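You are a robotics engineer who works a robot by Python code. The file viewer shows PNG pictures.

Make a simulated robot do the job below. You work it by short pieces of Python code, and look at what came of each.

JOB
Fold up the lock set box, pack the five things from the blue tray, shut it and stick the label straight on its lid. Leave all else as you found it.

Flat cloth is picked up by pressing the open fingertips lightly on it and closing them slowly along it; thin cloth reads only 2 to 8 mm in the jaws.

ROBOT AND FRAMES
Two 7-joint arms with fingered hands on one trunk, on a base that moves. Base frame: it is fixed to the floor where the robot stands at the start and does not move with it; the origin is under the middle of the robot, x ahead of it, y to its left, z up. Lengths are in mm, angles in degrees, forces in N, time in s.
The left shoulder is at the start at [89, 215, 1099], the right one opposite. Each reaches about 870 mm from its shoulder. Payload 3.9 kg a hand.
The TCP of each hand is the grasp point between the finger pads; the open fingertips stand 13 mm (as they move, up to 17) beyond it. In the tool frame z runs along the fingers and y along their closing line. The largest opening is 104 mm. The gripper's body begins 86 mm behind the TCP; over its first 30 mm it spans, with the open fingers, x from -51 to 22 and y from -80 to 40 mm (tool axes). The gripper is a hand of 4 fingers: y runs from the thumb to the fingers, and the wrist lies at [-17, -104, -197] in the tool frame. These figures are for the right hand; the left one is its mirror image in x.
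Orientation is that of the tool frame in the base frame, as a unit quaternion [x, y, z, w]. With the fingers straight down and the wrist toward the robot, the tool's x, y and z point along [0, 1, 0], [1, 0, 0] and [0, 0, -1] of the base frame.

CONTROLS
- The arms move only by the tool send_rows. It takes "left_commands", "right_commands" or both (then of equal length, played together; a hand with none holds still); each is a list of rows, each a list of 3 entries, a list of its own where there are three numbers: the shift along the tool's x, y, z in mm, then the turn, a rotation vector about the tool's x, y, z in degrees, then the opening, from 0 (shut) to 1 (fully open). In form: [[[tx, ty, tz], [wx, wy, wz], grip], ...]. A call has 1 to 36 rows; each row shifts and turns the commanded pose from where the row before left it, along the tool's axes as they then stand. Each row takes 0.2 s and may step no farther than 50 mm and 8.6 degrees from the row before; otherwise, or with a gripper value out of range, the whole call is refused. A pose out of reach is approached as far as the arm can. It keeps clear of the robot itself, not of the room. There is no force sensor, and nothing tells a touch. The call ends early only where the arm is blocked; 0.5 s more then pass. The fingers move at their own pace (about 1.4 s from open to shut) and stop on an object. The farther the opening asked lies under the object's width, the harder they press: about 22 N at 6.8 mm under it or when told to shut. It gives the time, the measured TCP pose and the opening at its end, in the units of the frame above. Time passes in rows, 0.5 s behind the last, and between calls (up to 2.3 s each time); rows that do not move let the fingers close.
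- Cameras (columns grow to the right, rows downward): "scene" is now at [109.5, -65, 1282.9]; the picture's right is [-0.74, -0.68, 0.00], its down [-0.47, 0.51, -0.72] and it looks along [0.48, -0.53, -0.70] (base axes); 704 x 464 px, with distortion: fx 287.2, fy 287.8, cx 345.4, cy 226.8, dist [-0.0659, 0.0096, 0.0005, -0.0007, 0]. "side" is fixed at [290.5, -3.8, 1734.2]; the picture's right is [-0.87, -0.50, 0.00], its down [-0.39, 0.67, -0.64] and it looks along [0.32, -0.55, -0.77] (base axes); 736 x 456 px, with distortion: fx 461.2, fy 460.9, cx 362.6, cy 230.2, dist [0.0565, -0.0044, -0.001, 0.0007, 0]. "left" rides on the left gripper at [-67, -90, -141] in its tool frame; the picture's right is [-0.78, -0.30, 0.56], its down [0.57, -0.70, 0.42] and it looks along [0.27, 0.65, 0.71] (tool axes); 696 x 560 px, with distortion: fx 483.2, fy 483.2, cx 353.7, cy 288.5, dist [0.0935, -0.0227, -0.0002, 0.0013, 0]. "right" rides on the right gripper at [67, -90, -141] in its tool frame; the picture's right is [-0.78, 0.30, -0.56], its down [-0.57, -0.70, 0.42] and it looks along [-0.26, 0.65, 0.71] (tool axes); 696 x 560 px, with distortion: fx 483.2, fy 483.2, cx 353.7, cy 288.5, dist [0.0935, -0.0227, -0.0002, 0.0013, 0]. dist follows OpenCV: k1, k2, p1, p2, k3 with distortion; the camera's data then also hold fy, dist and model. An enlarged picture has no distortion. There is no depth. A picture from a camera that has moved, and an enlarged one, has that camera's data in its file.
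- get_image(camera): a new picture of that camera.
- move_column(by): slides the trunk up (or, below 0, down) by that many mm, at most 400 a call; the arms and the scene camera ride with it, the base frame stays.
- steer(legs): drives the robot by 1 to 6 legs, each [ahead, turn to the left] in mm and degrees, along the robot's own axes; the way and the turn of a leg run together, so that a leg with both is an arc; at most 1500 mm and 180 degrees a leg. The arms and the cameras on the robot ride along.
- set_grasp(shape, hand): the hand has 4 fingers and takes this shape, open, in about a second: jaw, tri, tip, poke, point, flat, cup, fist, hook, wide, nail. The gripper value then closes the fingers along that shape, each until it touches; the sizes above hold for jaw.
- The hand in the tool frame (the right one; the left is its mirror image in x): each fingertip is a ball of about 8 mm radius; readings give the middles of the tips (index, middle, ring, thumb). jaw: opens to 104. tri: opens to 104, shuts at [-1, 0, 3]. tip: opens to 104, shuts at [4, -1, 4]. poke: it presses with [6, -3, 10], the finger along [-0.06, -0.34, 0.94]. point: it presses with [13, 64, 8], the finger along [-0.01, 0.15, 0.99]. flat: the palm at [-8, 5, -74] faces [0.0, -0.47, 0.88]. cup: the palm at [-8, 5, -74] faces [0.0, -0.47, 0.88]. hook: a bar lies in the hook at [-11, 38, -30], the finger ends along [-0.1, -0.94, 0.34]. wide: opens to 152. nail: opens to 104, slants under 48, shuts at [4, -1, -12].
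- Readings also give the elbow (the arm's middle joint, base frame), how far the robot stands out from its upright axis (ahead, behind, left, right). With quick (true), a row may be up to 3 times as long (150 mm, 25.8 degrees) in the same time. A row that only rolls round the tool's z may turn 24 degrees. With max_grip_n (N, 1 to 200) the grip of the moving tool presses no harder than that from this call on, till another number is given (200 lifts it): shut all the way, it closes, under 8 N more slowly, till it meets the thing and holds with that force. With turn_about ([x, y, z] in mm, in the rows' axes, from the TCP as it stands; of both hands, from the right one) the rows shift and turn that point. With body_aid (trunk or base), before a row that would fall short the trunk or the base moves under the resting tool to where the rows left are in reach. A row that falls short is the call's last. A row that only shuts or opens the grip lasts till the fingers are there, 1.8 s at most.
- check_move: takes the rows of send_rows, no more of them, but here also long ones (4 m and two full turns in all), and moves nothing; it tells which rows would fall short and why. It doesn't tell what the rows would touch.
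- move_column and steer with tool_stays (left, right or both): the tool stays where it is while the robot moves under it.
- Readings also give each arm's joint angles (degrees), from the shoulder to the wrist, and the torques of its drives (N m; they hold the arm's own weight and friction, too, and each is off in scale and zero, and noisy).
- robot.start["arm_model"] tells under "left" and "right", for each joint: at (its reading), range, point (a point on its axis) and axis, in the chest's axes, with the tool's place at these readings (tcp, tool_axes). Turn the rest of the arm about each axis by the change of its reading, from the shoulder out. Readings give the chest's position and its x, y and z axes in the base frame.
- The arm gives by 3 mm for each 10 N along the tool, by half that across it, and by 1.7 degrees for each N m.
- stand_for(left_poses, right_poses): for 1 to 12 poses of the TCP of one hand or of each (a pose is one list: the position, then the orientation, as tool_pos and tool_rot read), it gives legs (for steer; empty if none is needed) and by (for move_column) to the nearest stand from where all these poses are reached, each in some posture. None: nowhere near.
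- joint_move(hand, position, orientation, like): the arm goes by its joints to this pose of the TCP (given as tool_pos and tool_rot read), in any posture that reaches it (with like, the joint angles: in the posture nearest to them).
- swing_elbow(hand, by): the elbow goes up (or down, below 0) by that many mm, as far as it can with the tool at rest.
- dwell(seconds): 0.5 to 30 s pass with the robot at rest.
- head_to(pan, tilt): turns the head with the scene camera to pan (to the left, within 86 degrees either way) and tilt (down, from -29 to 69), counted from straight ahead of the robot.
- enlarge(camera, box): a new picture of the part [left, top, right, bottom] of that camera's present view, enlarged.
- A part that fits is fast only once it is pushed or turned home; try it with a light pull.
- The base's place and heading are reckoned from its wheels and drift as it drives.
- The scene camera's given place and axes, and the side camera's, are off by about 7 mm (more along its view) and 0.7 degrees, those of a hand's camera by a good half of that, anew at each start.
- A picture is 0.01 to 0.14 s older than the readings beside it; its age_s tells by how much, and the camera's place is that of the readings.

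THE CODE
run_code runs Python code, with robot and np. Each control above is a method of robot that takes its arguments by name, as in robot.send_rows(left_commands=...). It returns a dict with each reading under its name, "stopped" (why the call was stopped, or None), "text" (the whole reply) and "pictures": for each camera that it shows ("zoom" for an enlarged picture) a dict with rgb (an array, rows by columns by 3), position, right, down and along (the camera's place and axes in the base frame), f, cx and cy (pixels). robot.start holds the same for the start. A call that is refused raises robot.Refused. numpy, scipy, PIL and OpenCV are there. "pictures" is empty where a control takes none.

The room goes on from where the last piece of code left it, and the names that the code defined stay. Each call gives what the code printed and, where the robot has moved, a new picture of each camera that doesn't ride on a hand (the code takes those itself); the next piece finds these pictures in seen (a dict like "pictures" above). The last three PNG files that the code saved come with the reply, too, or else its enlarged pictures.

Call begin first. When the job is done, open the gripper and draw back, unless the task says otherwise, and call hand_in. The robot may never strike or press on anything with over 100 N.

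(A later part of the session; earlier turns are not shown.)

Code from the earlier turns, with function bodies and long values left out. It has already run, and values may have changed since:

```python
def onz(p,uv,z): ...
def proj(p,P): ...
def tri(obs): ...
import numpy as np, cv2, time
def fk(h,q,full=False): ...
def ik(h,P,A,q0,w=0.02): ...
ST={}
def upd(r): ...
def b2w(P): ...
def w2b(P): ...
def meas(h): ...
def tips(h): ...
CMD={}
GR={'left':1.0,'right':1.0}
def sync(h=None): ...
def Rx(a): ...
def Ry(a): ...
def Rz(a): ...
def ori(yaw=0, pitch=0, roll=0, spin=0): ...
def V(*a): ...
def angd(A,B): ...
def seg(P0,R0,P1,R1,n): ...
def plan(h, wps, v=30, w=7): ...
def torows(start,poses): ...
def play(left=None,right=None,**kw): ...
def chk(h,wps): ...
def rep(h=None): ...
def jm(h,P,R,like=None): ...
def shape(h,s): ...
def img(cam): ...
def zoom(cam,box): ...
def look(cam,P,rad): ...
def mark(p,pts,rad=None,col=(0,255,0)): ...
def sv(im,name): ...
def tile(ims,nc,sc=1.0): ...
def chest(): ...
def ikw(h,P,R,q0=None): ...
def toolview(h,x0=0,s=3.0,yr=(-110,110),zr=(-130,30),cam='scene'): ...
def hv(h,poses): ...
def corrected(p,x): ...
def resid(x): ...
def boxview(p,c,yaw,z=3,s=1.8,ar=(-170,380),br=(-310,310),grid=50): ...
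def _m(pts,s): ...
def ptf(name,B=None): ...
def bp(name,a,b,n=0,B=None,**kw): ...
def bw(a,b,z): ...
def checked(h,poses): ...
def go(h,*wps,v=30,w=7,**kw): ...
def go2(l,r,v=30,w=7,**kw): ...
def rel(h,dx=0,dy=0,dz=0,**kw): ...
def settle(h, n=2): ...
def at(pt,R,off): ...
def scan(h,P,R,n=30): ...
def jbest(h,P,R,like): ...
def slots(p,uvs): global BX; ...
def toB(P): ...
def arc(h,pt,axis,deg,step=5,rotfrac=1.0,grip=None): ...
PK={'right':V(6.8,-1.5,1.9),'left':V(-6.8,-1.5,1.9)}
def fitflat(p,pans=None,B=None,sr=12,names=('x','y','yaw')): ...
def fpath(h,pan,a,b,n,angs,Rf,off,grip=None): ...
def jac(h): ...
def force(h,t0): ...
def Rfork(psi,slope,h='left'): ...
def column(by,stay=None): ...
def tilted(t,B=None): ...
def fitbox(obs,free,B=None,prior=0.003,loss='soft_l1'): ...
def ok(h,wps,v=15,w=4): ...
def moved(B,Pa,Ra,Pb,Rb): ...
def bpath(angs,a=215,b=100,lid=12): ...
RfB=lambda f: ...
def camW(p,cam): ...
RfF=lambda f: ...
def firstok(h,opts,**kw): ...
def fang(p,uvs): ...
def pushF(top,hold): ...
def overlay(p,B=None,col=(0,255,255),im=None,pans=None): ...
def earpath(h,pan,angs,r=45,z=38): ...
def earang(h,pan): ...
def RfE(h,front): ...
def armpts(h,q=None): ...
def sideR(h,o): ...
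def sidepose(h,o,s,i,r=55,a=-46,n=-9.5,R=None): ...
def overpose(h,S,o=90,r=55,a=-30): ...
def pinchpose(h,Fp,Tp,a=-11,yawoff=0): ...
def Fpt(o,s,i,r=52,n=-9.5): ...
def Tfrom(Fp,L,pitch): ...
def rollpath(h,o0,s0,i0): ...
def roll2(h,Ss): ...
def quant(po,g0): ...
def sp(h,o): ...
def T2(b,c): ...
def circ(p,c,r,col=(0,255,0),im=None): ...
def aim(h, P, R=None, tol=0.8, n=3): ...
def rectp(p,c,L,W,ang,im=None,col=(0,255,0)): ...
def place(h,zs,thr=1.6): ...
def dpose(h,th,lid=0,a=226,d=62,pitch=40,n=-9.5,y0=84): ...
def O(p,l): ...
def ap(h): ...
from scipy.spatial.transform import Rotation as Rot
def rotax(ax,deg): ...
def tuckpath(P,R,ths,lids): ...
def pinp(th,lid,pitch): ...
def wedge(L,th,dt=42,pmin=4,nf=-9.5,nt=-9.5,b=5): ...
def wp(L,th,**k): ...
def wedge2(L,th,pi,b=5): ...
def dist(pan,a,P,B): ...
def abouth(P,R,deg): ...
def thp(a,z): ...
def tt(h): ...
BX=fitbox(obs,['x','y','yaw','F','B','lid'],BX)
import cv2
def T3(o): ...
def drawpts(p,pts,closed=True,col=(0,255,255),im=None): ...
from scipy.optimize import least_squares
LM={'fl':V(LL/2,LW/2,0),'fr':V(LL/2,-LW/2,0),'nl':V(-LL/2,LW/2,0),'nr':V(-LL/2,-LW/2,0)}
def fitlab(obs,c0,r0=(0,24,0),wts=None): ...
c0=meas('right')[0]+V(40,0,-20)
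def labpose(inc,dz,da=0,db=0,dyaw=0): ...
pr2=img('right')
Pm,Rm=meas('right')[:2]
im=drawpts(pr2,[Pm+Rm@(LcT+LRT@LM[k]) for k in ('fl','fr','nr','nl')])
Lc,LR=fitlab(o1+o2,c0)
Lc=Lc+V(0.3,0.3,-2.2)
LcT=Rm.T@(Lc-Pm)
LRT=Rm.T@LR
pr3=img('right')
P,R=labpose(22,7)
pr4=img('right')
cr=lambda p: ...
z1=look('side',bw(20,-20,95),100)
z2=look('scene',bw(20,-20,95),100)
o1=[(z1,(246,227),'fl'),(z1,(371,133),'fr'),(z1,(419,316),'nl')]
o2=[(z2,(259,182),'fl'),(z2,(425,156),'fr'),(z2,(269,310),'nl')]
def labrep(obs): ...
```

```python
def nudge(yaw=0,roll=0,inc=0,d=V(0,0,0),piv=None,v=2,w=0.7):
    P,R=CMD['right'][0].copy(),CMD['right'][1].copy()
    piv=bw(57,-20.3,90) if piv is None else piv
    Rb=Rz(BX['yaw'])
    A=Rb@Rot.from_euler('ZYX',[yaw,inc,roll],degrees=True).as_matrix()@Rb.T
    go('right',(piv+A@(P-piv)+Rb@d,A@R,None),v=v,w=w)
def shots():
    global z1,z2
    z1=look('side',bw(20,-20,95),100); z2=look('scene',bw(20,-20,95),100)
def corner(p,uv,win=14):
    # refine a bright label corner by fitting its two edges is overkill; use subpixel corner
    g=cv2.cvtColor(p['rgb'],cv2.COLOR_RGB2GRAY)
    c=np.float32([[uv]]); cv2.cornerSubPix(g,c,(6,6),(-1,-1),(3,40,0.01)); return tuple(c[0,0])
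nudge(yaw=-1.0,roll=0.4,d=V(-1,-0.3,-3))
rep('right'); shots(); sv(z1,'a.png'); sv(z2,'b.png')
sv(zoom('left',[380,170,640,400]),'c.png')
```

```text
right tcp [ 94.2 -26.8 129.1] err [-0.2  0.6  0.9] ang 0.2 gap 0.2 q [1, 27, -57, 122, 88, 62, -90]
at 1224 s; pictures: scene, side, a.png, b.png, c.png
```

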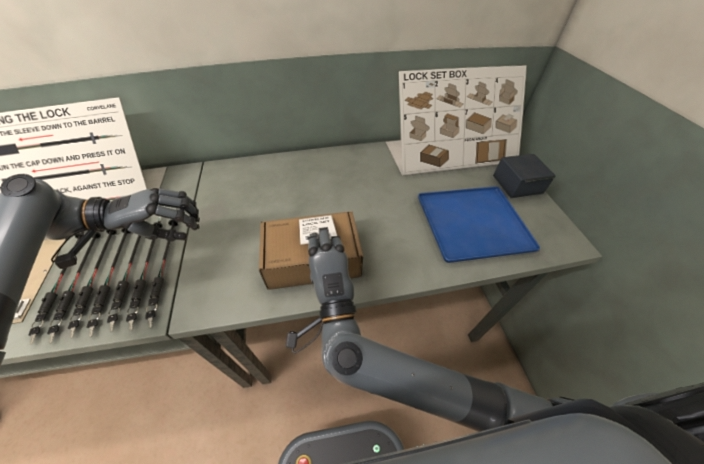

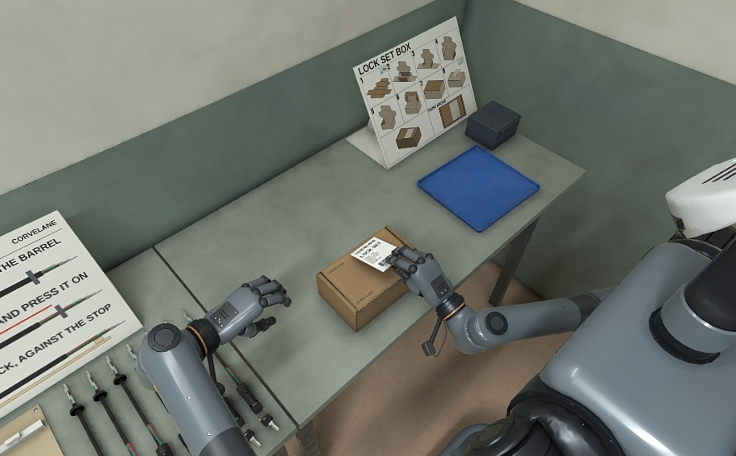

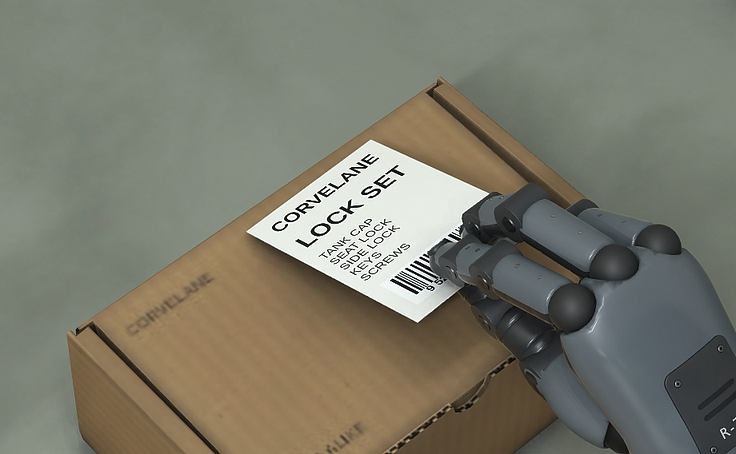

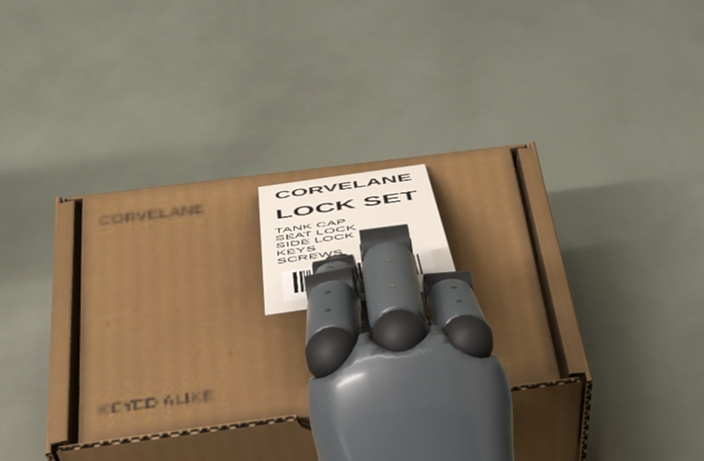

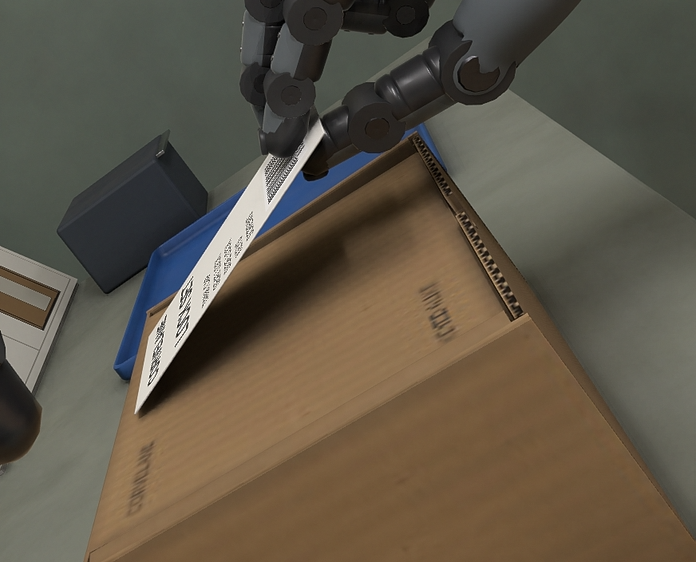

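```python
o1=[(z1,(246,231),'fl'),(z1,(372,139),'fr'),(z1,(416,322),'nl')]
o2=[(z2,(258,187),'fl'),(z2,(425,164),'fr'),(z2,(265,315),'nl')]
E,ye,ya=labrep(o1+o2)
# image slopes of label edge against the rim's back edge, on the lid plane
for p,a,b,c,d in [(z1,(246,231),(372,139),(68,334),(441,77)),(z2,(258,187),(425,164),(56,198),(535,142))]:
    u=onz(p,a,91)-onz(p,b,91); w=onz(p,c,88)-onz(p,d,88)
    print(np.degrees(np.arctan2(-u[0],u[1])-np.arctan2(-w[0],w[1])))
```

```text
label [138.  -27.6 113.8  -0.4  22.3  -0.9] res mm [0.  0.4 0.3 0.4 0.2 0.3]
{'fl': [56.4, 18.8, 89.3], 'fr': [57.8, -57.2, 90.4], 'nl': [-49.5, 17.5, 132.8], 'nr': [-48.1, -58.5, 133.9]} E [ 57.1 -19.2  89.9] edge yaw 1.06 axis yaw 0.72
1.4761328660247963
1.5332444552949045
at 1224 s; pictures: none, as the robot has not moved
```

```python
nudge(yaw=-0.9,roll=0.6,d=V(0,-1.0,-2.5))
rep('right'); shots(); sv(z1,'a.png'); sv(z2,'b.png')
sv(zoom('left',[400,290,500,370]),'c.png')
```

```text
right tcp [ 95.4 -26.3 125.3] err [ 1.   0.9 -0.4] ang 0.1 gap 0.2 q [1, 26, -57, 121, 87, 63, -89]
at 1225 s; pictures: scene, side, a.png, b.png, c.png
```

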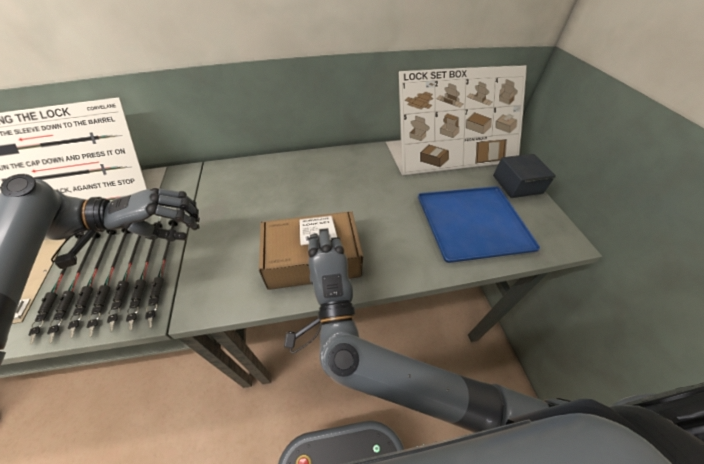

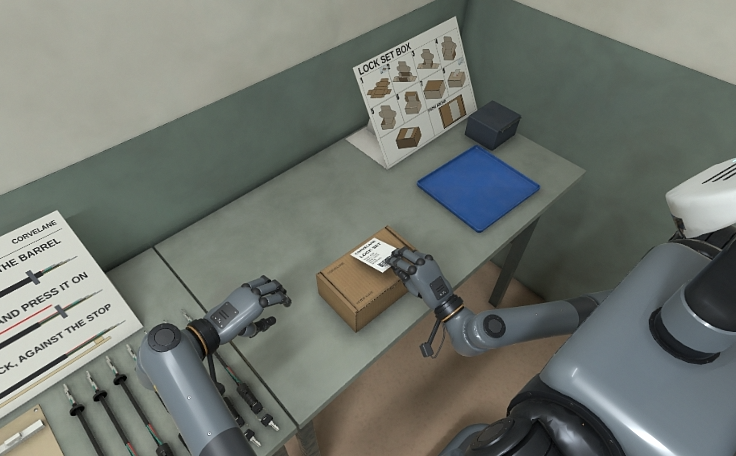

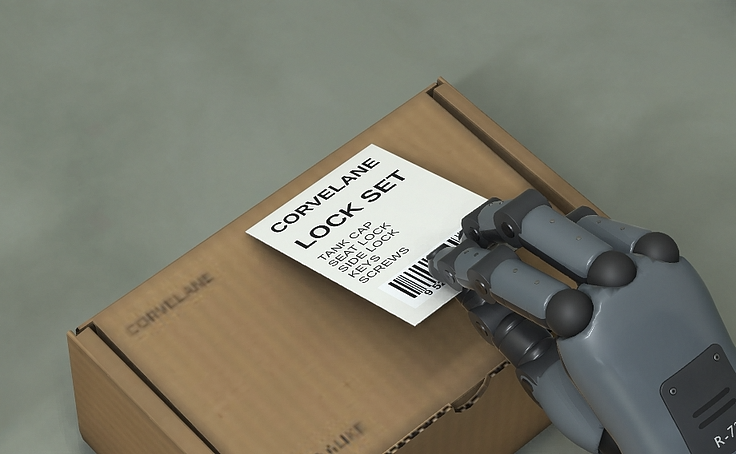

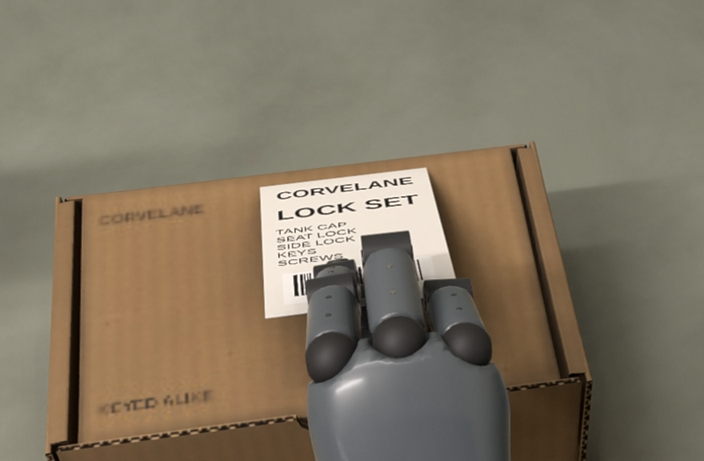

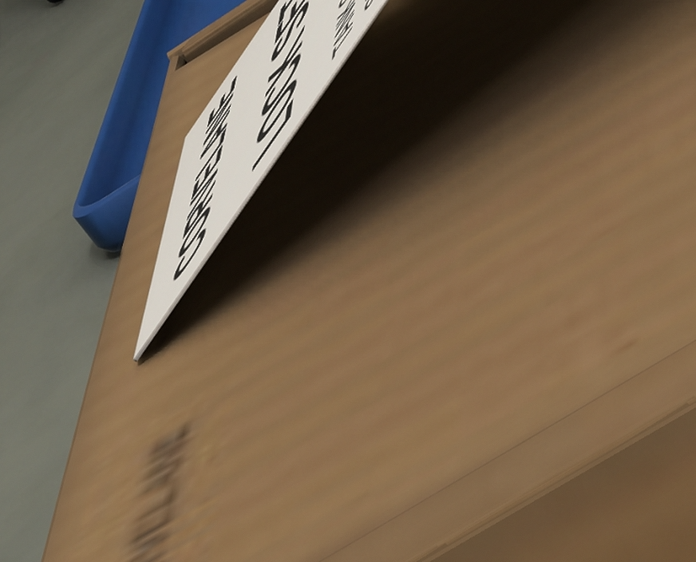

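```python
o1=[(z1,(245,231),'fl'),(z1,(372,143),'fr'),(z1,(415,326),'nl')]
o2=[(z2,(260,187),'fl'),(z2,(426,167.5),'fr'),(z2,(265,319),'nl')]
E,ye,ya=labrep(o1+o2)
for p,a,b,c,d in [(z1,(245,231),(372,143),(68,334),(441,77)),(z2,(260,187),(426,167.5),(56,198),(535,142))]:
    u=onz(p,a,89)-onz(p,b,89); w=onz(p,c,88)-onz(p,d,88)
    print(np.degrees(np.arctan2(-u[0],u[1])-np.arctan2(-w[0],w[1])))
print(np.round([toB(t) for t in tips('right')],1))
print(PK)
```

```text
label [138.3 -27.8 110.7  -0.7  21.4   0.3] res mm [0.1 0.2 0.1 0.  0.1 0.1]
{'fl': [57.6, 18.4, 87.8], 'fr': [58.0, -57.6, 87.4], 'nl': [-49.0, 17.6, 129.6], 'nr': [-48.6, -58.4, 129.2]} E [ 57.8 -19.6  87.6] edge yaw 0.3 axis yaw 0.4
-0.023174464948165455
-0.026171710504898357
[[ -34.1  -11.8  128.5]
 [ -34.1  -29.7  130.4]
 [-101.4  -47.8  140.4]
 [ -39.8  -18.7  118.4]]
{'right': array([ 6.8, -1.5,  1.9]), 'left': array([-6.8, -1.5,  1.9])}
at 1225 s; pictures: none, as the robot has not moved
```

```python
P,R=CMD['right'][0].copy(),CMD['right'][1].copy()
Ew=bw(57.8,-19.6,87.6); ayb=Rz(BX['yaw'])@V(0,-1,0)
pin=P+R@V(0,0,3)
W=[]
for t in (1.5,3,4.5,6):
    A=rotax(ayb,t); R2=rotax(ayb,t*0.6)@R
    W.append((at(Ew+A@(pin-Ew),R2,V(0,0,3)),R2,None))
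go('right',*W,v=3,w=1)
rep('right'); print(np.round([toB(t) for t in tips('right')],1))
shots(); sv(z2,'b.png'); sv(zoom('left',[380,170,640,400]),'c.png')
go('left',(V(170,200,200),ori(-85,25),None),v=25)
shape('left','poke'); print(tt('left'))
Rl=ori(BX['yaw']-85,15)
Tl=at(bw(47,-19.6,125),Rl,PK['left'])
print(ok('left',[(Tl+V(0,60,30),Rl,None),(Tl,Rl,None),(Tl+V(0,0,-40),Rl,None),(Tl+V(-100,0,-35),Rl,None)],v=20,w=5))
sv(z1,'a.png')
```

```text
right tcp [ 91.2 -27.6 116.8] err [ 0.2 -0.5  1.4] ang 0.3 gap 0.2 q [2, 26, -60, 117, 81, 66, -84]
[[ -38.5  -13.1  120.3]
 [ -38.5  -31.   122.3]
 [-106.3  -49.3  128.3]
 [ -43.6  -20.1  109.9]]
[[ -6.4  -6.5   1.4]
 [ 10.9  -2.8 -44.2]
 [ 29.5  -7.7 -49.8]
 [-19.    2.8 -33.1]]
True
at 1229 s; pictures: scene, side, b.png, c.png, a.png
```

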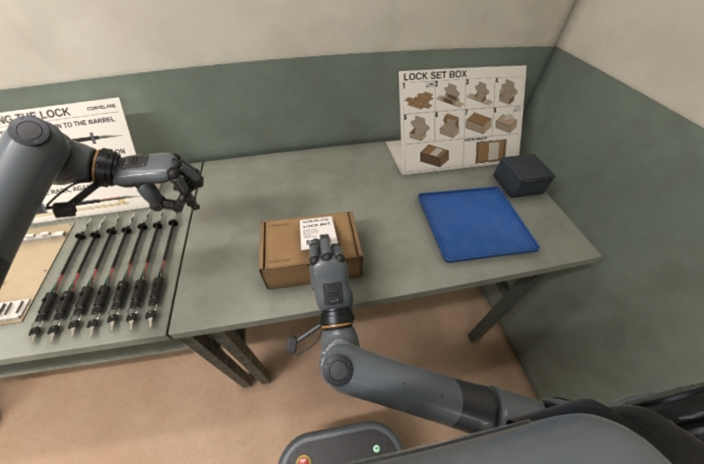

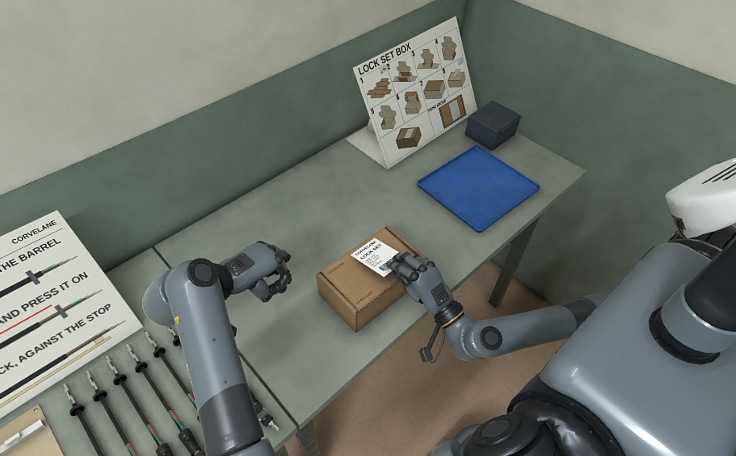

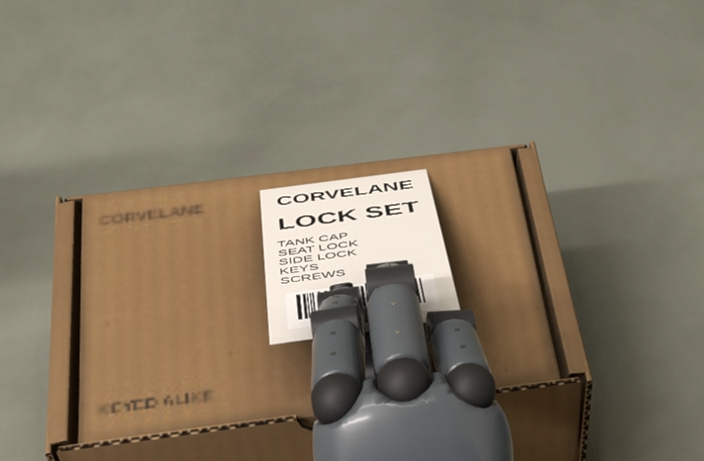

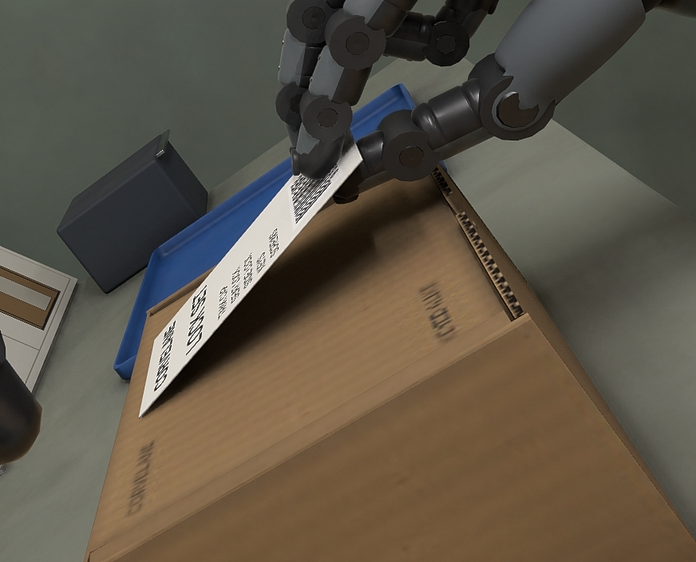

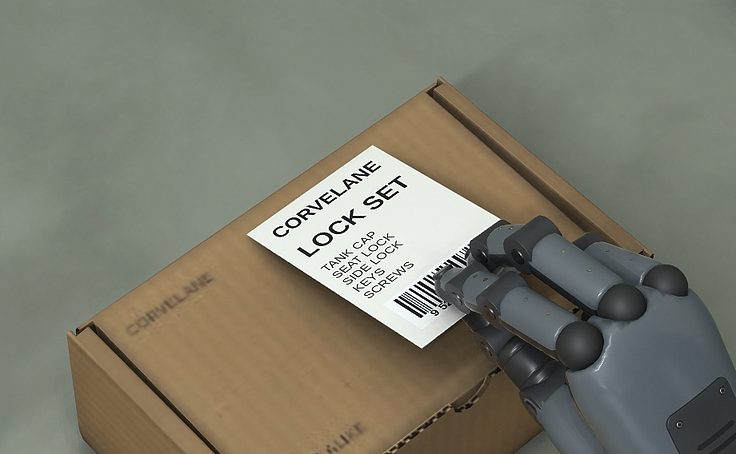

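```python
o1=[(z1,(247,234),'fl'),(z1,(373,145),'fr'),(z1,(421,349),'nl')]
o2=[(z2,(260.5,190),'fl'),(z2,(427,169),'fr'),(z2,(270,345),'nl')]
E,ye,ya=labrep(o1+o2)
PKl=tt('left')[0]
Tl=at(bw(47,-20,120),Rl,PKl)
go('left',(Tl+V(0,60,35),Rl,None),(Tl+V(0,0,10),Rl,None),v=20,w=5)
aim('left',Tl,Rl)
print(np.round(toB(tips('left')[0]),1))
rel('left',0,0,-14,v=5)
print(np.round(toB(tips('left')[0]),1))
shots(); sv(z1,'a.png'); sv(z2,'b.png'); sv(img('left'),'c.png')
```

```text
label [136.  -28.  104.3  -0.7  16.   -0.3] res mm [0.2 0.2 0.3 0.2 0.1 0.3]
{'fl': [56.9, 18.1, 86.2], 'fr': [57.5, -57.9, 86.5], 'nl': [-53.2, 17.4, 117.6], 'nr': [-52.6, -58.6, 118.0]} E [ 57.2 -19.9  86.3] edge yaw 0.46 axis yaw 0.39
aim [ 0.4  0.4 -0.3]
[ 47.8 -15.3 121.4]
[ 47.1 -15.7 106.6]
at 1235 s; pictures: scene, side, a.png, b.png, c.png
```

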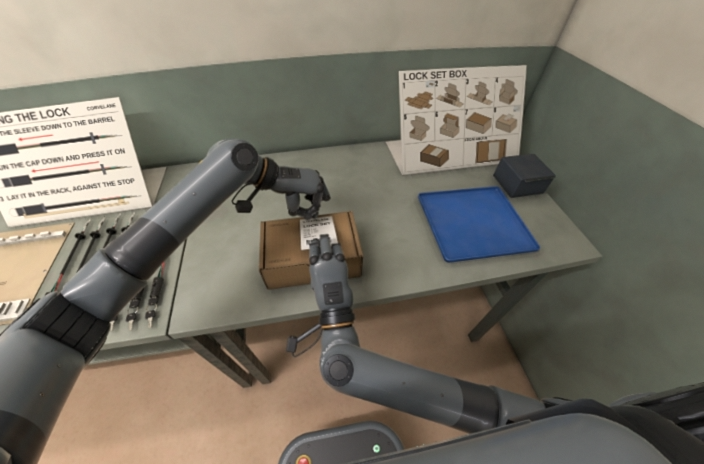

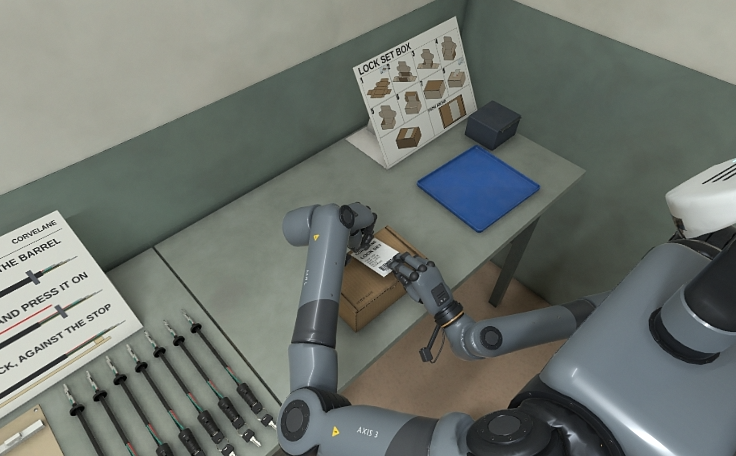

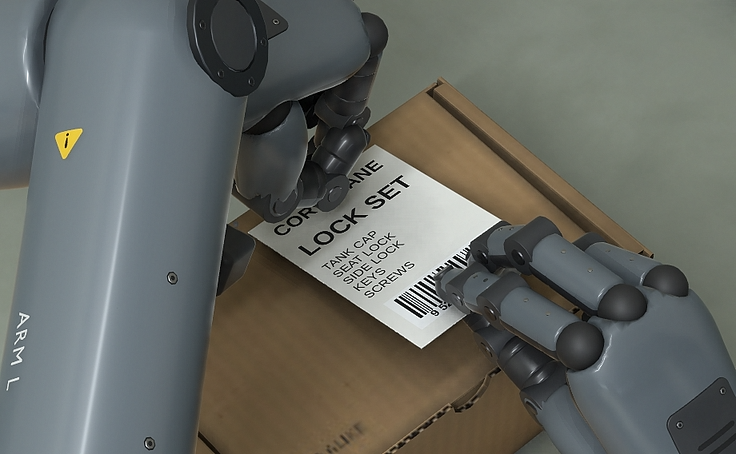

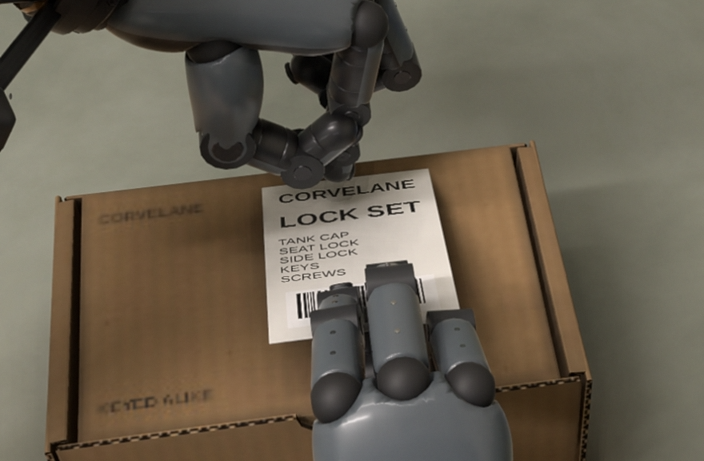

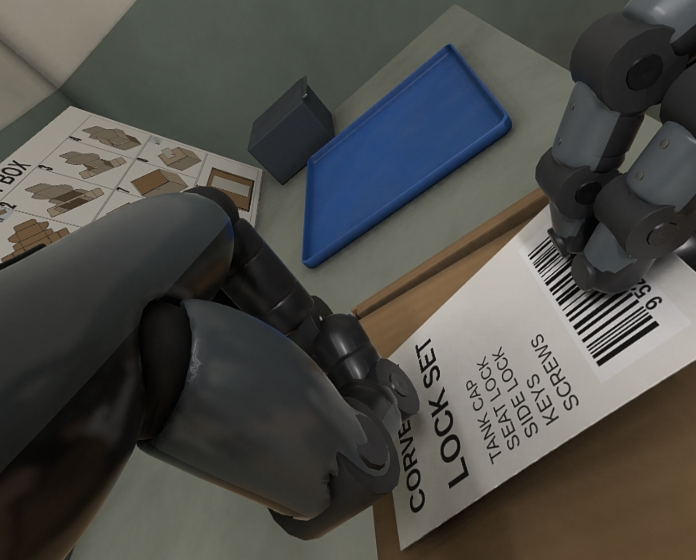

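```python
def rimH(p,k):
    return cv2.getPerspectiveTransform(np.float32(k),np.float32([(68,110),(68,-110),(-68,-110),(-68,110)]))
Hs=rimH(z2,[(55,197),(534,141),(592,379),(45,454)])
print(np.round(cv2.perspectiveTransform(np.float32([[(262.5,186.5),(429,168.5)]]),Hs)[0],1))
Hs0=rimH(z2,[(56,198),(535,142),(593,380),(46,455)])
print(np.round(cv2.perspectiveTransform(np.float32([[(260.5,190),(427,169)]]),Hs0)[0],1))
sv(look('scene',bw(45,-20,88),55),'a.png')
sv(look('side',bw(45,-20,88),55),'b.png')
```

```text
[[ 59.5  17.3]
 [ 58.5 -59.1]]
[[ 58.2  18.7]
 [ 59.  -57.7]]
at 1235 s; pictures: a.png, b.png
```

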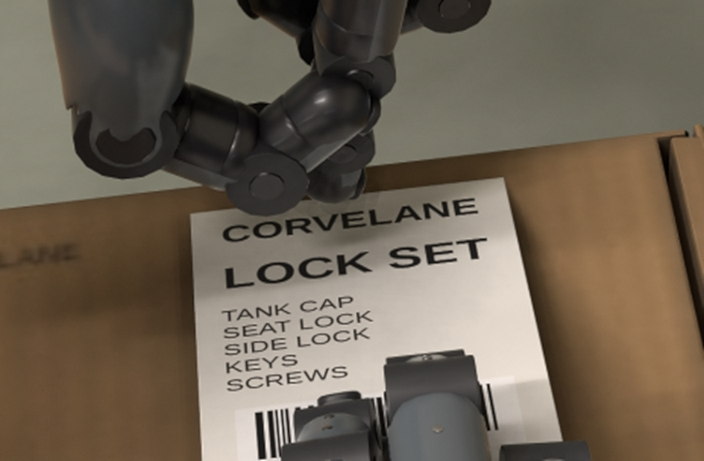

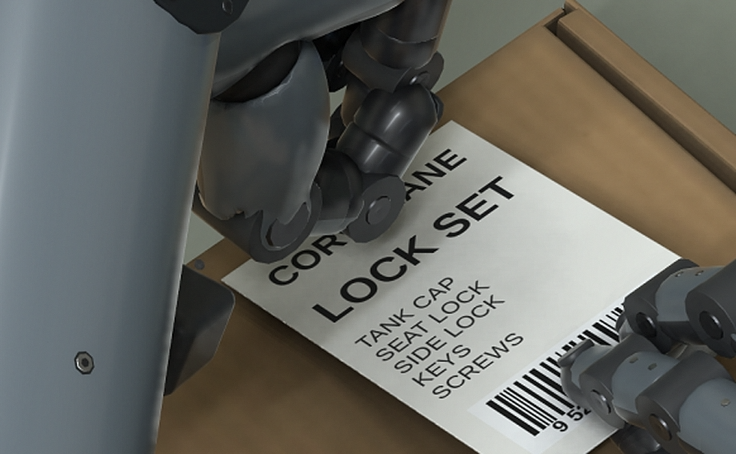

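```python
rel('left',0,-4,-7,v=3)
print(np.round(toB(tips('left')[0]),1))
rel('left',0,0,-6,v=2)
rep('left'); print(np.round(toB(tips('left')[0]),1))
shots(); sv(z1,'a.png'); sv(z2,'b.png')
```

```text
[ 47.1 -19.9 101.1]
left tcp [189.2 -39.5  99.4] err [ 1.2 -0.5  5.2] ang 0.2 gap 0.1 q [47, 31, -41, 88, 88, -62, -43]
[ 48.2 -20.5  98. ]
at 1237 s; pictures: scene, side, a.png, b.png
```

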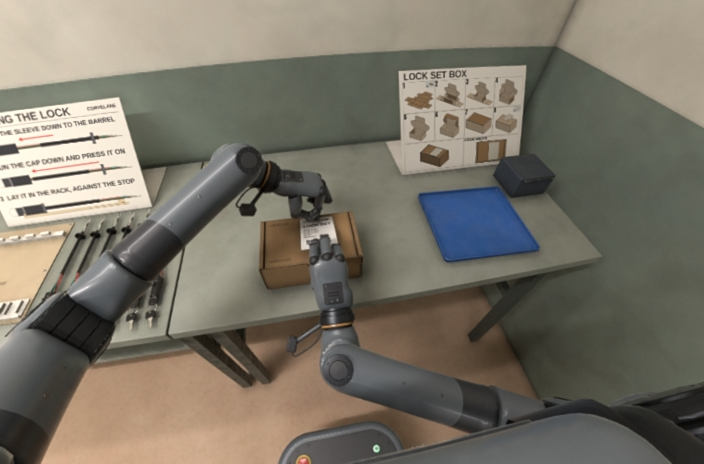

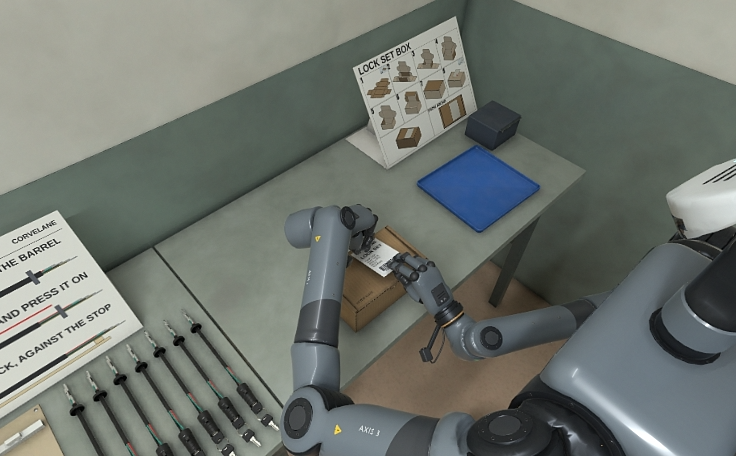

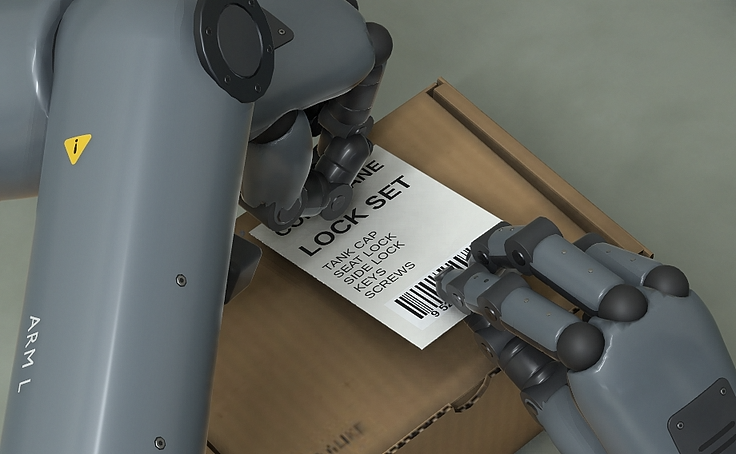

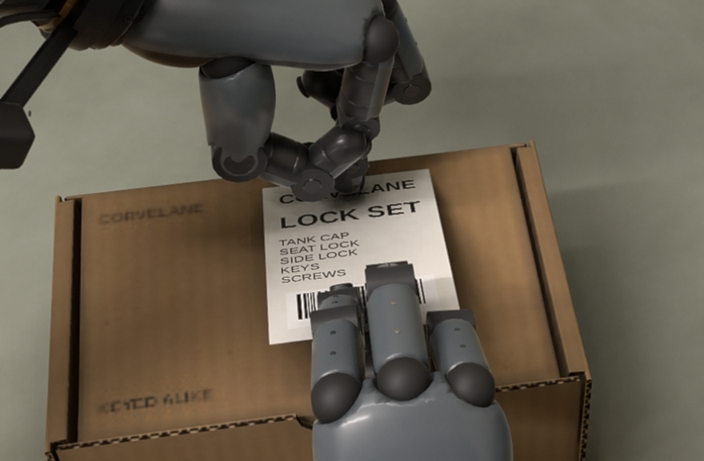

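```python
print(np.round(cv2.perspectiveTransform(np.float32([[(262.5,188),(429,169)]]),Hs)[0],1))
rel('left',0,0,-4,v=2)
rep('left')
go('right',(None,None,0.1))
print(np.round([toB(t) for t in tips('right')],1))
shots(); sv(z2,'b.png')
rel('right',-10,0,-1,v=2)
print(np.round([toB(t) for t in tips('right')],1))
shots(); sv(z1,'a.png'); sv(z2,'c.png')
```

```text
[[ 58.6  17.3]
 [ 58.2 -59. ]]
left tcp [189.3 -38.1  97.9] err [1.3 0.9 7.7] ang 0.5 gap 0.1 q [47, 31, -41, 88, 88, -62, -44]
[[ -38.2  -11.3  128.5]
 [ -39.4  -29.9  128.7]
 [-100.5  -48.3  123.1]
 [ -46.8  -19.   100.8]]
[[ -47.5  -12.5  125.9]
 [ -48.7  -31.   126.1]
 [-108.9  -49.7  120.3]
 [ -54.3  -19.7   99.6]]
at 1242 s; pictures: scene, side, b.png, a.png, c.png
```

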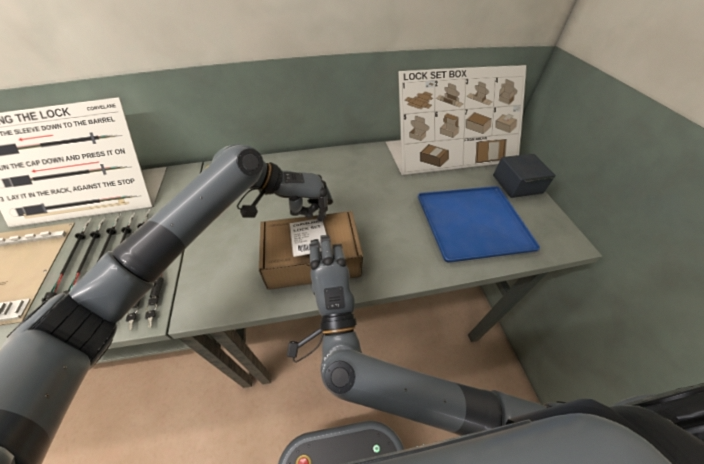

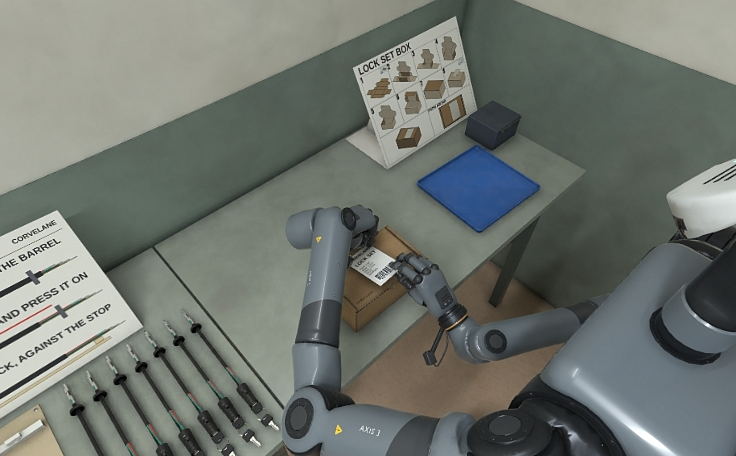

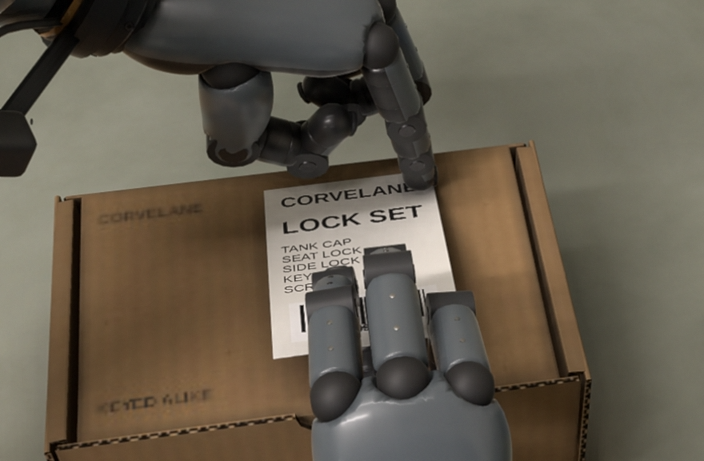

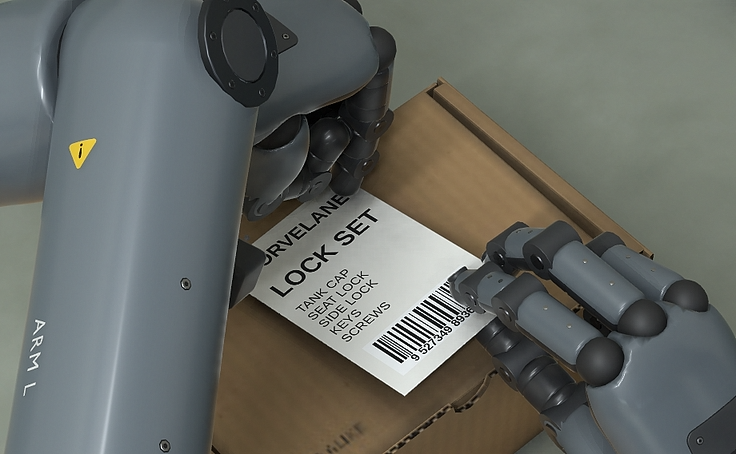

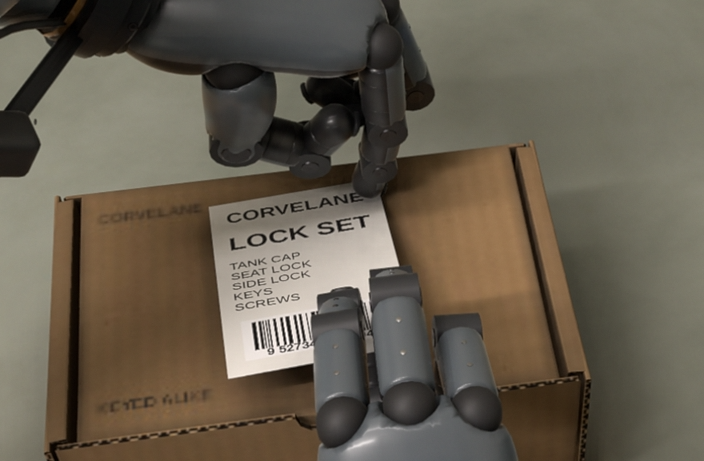

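```python
print(GR, ST['left_finger_gap'], ST['left_shape'])
print(np.round([toB(t) for t in tips('left')],1)); print(tt('left'))
print(np.round([toB(t) for t in tips('right')],1))
shots(); sv(z1,'a.png'); sv(z2,'b.png'); pl=img('left'); sv(pl,'c.png')
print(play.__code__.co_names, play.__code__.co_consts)
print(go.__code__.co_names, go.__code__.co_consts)
```

```text
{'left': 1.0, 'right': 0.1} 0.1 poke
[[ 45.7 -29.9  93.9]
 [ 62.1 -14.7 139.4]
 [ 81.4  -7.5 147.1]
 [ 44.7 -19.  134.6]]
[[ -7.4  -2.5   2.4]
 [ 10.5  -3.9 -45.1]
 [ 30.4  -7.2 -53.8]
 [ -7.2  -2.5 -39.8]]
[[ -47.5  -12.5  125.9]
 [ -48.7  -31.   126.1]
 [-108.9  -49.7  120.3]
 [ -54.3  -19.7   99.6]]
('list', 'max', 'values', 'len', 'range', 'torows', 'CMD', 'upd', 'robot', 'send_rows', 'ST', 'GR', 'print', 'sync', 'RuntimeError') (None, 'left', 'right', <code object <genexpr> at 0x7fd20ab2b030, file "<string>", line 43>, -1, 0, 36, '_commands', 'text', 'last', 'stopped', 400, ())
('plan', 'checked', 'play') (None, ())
at 1242 s; pictures: a.png, b.png, c.png
```

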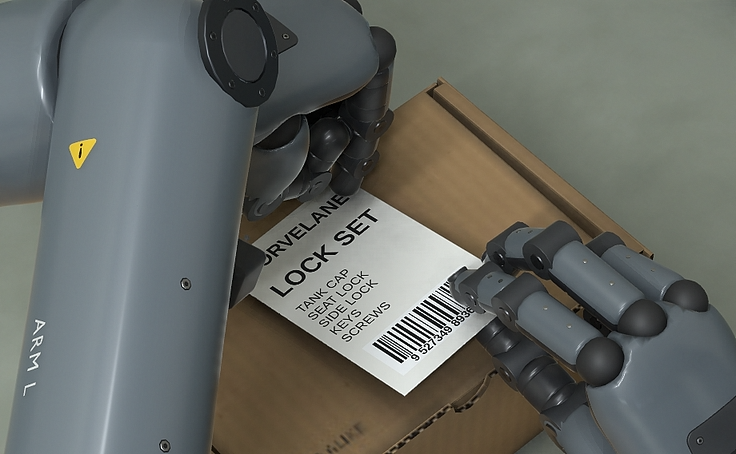

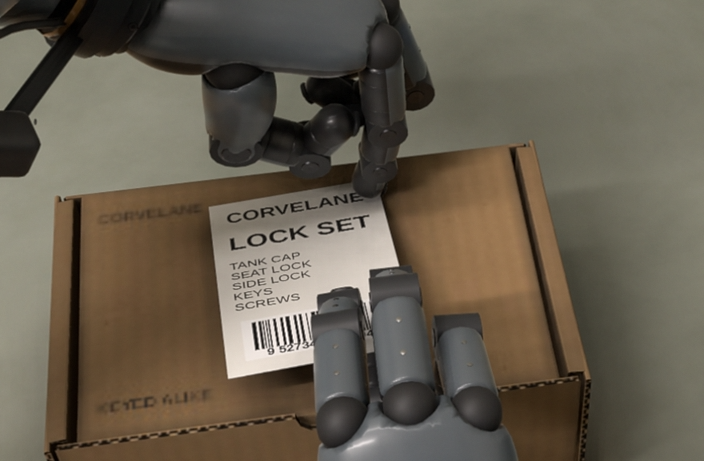

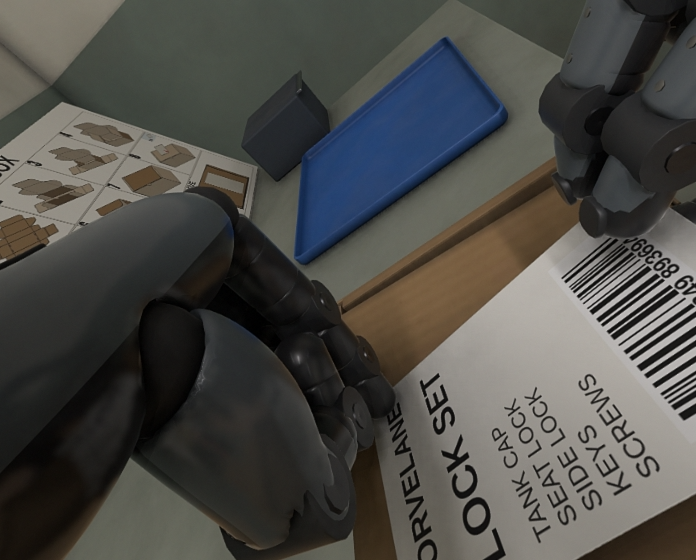

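```python
def fitlab2(pts,edges,c0,r0):
    # pts: (pic,uv,corner); edges: (pic,uv,(k1,k2)) a pixel lying on that edge
    def f(x):
        Rm=Rot.from_euler('ZYX',x[3:],degrees=True).as_matrix(); out=[]
        for p,uv,k in pts:
            out+=list((np.ravel(proj(p,x[:3]+Rm@LM[k]))-np.array(uv))*np.linalg.norm(x[:3]-p['position'])/p['f'])
        for p,uv,(k1,k2) in edges:
            a=np.ravel(proj(p,x[:3]+Rm@LM[k1])); b=np.ravel(proj(p,x[:3]+Rm@LM[k2])); d=(b-a)/np.linalg.norm(b-a)
            out.append(((uv[0]-a[0])*d[1]-(uv[1]-a[1])*d[0])*np.linalg.norm(x[:3]-p['position'])/p['f'])
        return np.array(out)
    s=least_squares(f,np.r_[c0,r0]); print(np.round(s.x,1),'res',np.round(s.fun,1))
    Lc=s.x[:3]; LR=Rot.from_euler('ZYX',s.x[3:],degrees=True).as_matrix()
    cs={k:toB(Lc+LR@v)+V(0.9,-0.6,-2.2) for k,v in LM.items()}
    E=(cs['fl']+cs['fr'])/2; d=cs['fl']-cs['fr']; ax=(cs['fl']+cs['fr']-cs['nl']-cs['nr'])
    print({k:np.round(v,1).tolist() for k,v in cs.items()},'E',np.round(E,1),'edge yaw',round(np.degrees(np.arctan2(-d[0],d[1])),2),'axis yaw',round(np.degrees(np.arctan2(ax[1],ax[0])),2))
    return cs
cs=fitlab2([(z2,(209,207),'fl'),(z2,(228,379),'nl'),(z1,(405,395),'nl')],
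 [(z2,(352,183),('fl','fr')),(z2,(400,262),('fr','nr')),(z2,(385,205),('fr','nr')),(z2,(312,364),('nl','nr')),(z1,(253,296),('fl','nl')),(z1,(478,260),('fr','nr')),(z1,(365,192),('fr','nr')),(z1,(255,242),('fl','fr')),(z1,(480,334),('nl','nr'))],bw(0,0,100),(0,12,0))
rep('left'); rep('right')
sv(img('right'),'a.png')
```

```text
[130.5  -8.   99.9   2.4  11.9   0.4] res [ 0.3 -0.1  0.2  0.2 -0.   0.1  0.6  0.8  0.7  0.4 -0.5 -0.4 -0.3 -0.2 -0.8]
{'fl': [50.0, 41.0, 86.2], 'fr': [54.4, -34.9, 85.6], 'nl': [-61.9, 34.2, 109.8], 'nr': [-57.4, -41.7, 109.2]} E [52.2  3.  85.9] edge yaw 3.37 axis yaw 3.46
left tcp [187.7 -40.4  96.9] err [-0.3 -1.4  6.7] ang 0.3 gap 0.1 q [46, 31, -41, 88, 87, -61, -44]
right tcp [ 80.4 -27.4 114.2] err [-0.6 -0.2 -0.2] ang 0.3 gap 10.4 q [0, 27, -60, 118, 80, 66, -84]
at 1242 s; pictures: a.png
```

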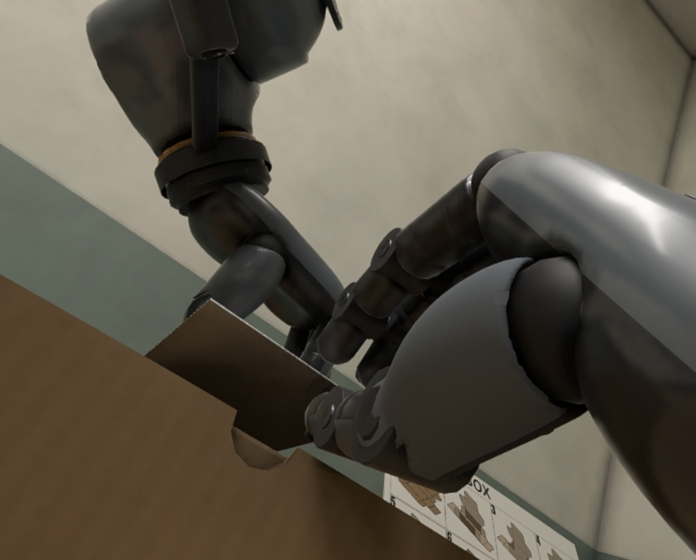

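```python
Pr,Rr_=CMD['right'][0].copy(),CMD['right'][1].copy()
go('right',(Pr+V(0.5,0,-2),Rr_,0.0),max_grip_n=6)
print(np.round([toB(t) for t in tips('right')],1)); print(np.round([toB(t) for t in tips('left')],1))
rel('left',0,0,2,v=2)
Rb=Rz(BX['yaw'])
def both(dl,dr,yr=0,n=6):
    Pl,Rl_=CMD['left'][0].copy(),CMD['left'][1].copy(); Pr,Rr_=CMD['right'][0].copy(),CMD['right'][1].copy()
    Lw=[(Pl+Rb@dl*(i/n),Rl_,GR['left']) for i in range(1,n+1)]
    Rw=[(Pr+Rb@dr*(i/n),Rz(yr*i/n)@Rr_,GR['right']) for i in range(1,n+1)]
    play(left=Lw,right=Rw)
both(V(2,-15,0),V(2.5,-11,0),yr=-2.2)
print(np.round([toB(t) for t in tips('right')],1)); print(np.round([toB(t) for t in tips('left')],1))
shots(); sv(z1,'a.png'); sv(z2,'b.png')
```

```text
[[ -48.5  -13.8  118.8]
 [ -48.2  -32.2  119.8]
 [-108.6  -50.2  120.1]
 [ -55.3  -20.5   98.3]]
[[ 47.3 -28.1  94.9]
 [ 62.2 -14.6 139.3]
 [ 81.5  -7.5 146.9]
 [ 44.8 -18.9 134.5]]
[[ -46.4  -25.2  115. ]
 [ -46.8  -43.2  115.8]
 [-114.6  -58.1  122.3]
 [ -50.1  -31.6  102.8]]
[[ 49.8 -35.1  94.4]
 [ 64.5 -27.2 137.6]
 [ 83.8 -20.1 145.3]
 [ 48.6 -29.5 132.8]]
at 1245 s; pictures: scene, side, a.png, b.png
```

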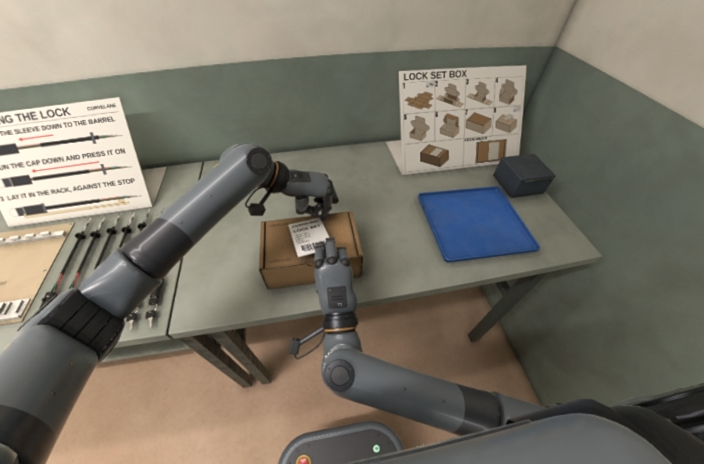

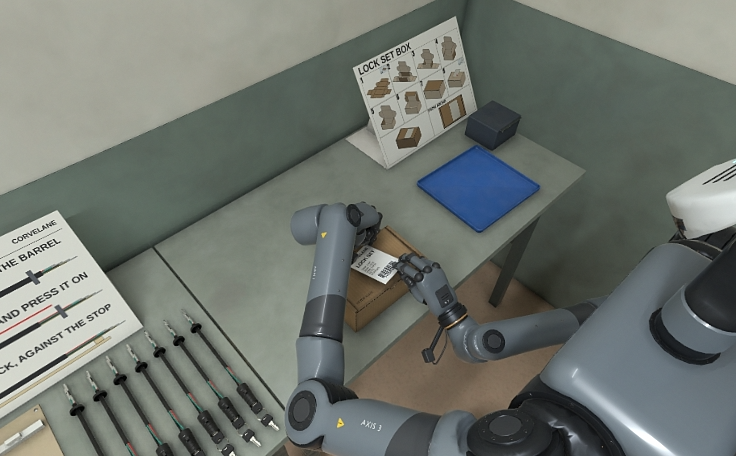

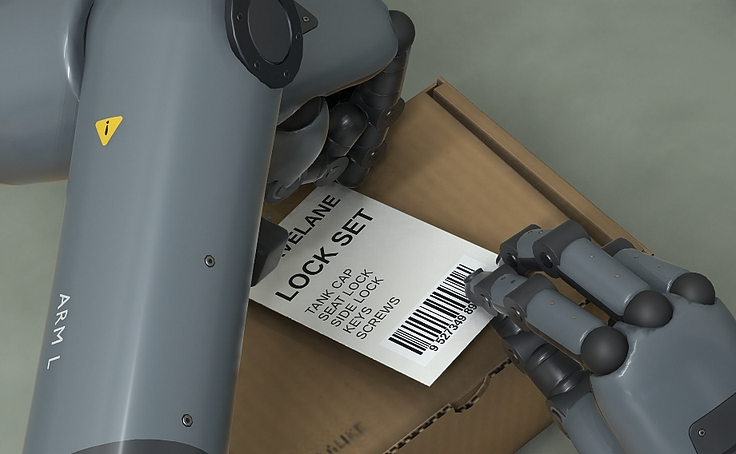

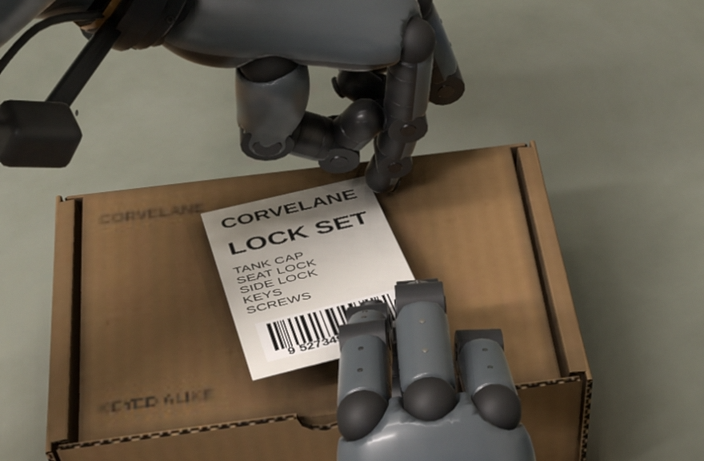

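```python
rel('left',0,0,12,v=3)
rel('left',0,130,40,v=20)
shots(); sv(z1,'a.png'); sv(z2,'b.png'); pr=img('right'); sv(pr,'c.png')
print(np.round([toB(t) for t in tips('right')],1)); print(tt('left'))
```

```text
[[ -46.6  -25.1  114.1]
 [ -47.   -43.1  114.9]
 [-114.7  -58.3  121.4]
 [ -50.4  -31.6  101.9]]
[[ -7.4  -0.3   2.7]
 [ 10.5  -3.9 -45.1]
 [ 30.4  -7.2 -53.8]
 [ -5.6  -4.2 -40.3]]
at 1249 s; pictures: scene, side, a.png, b.png, c.png
```

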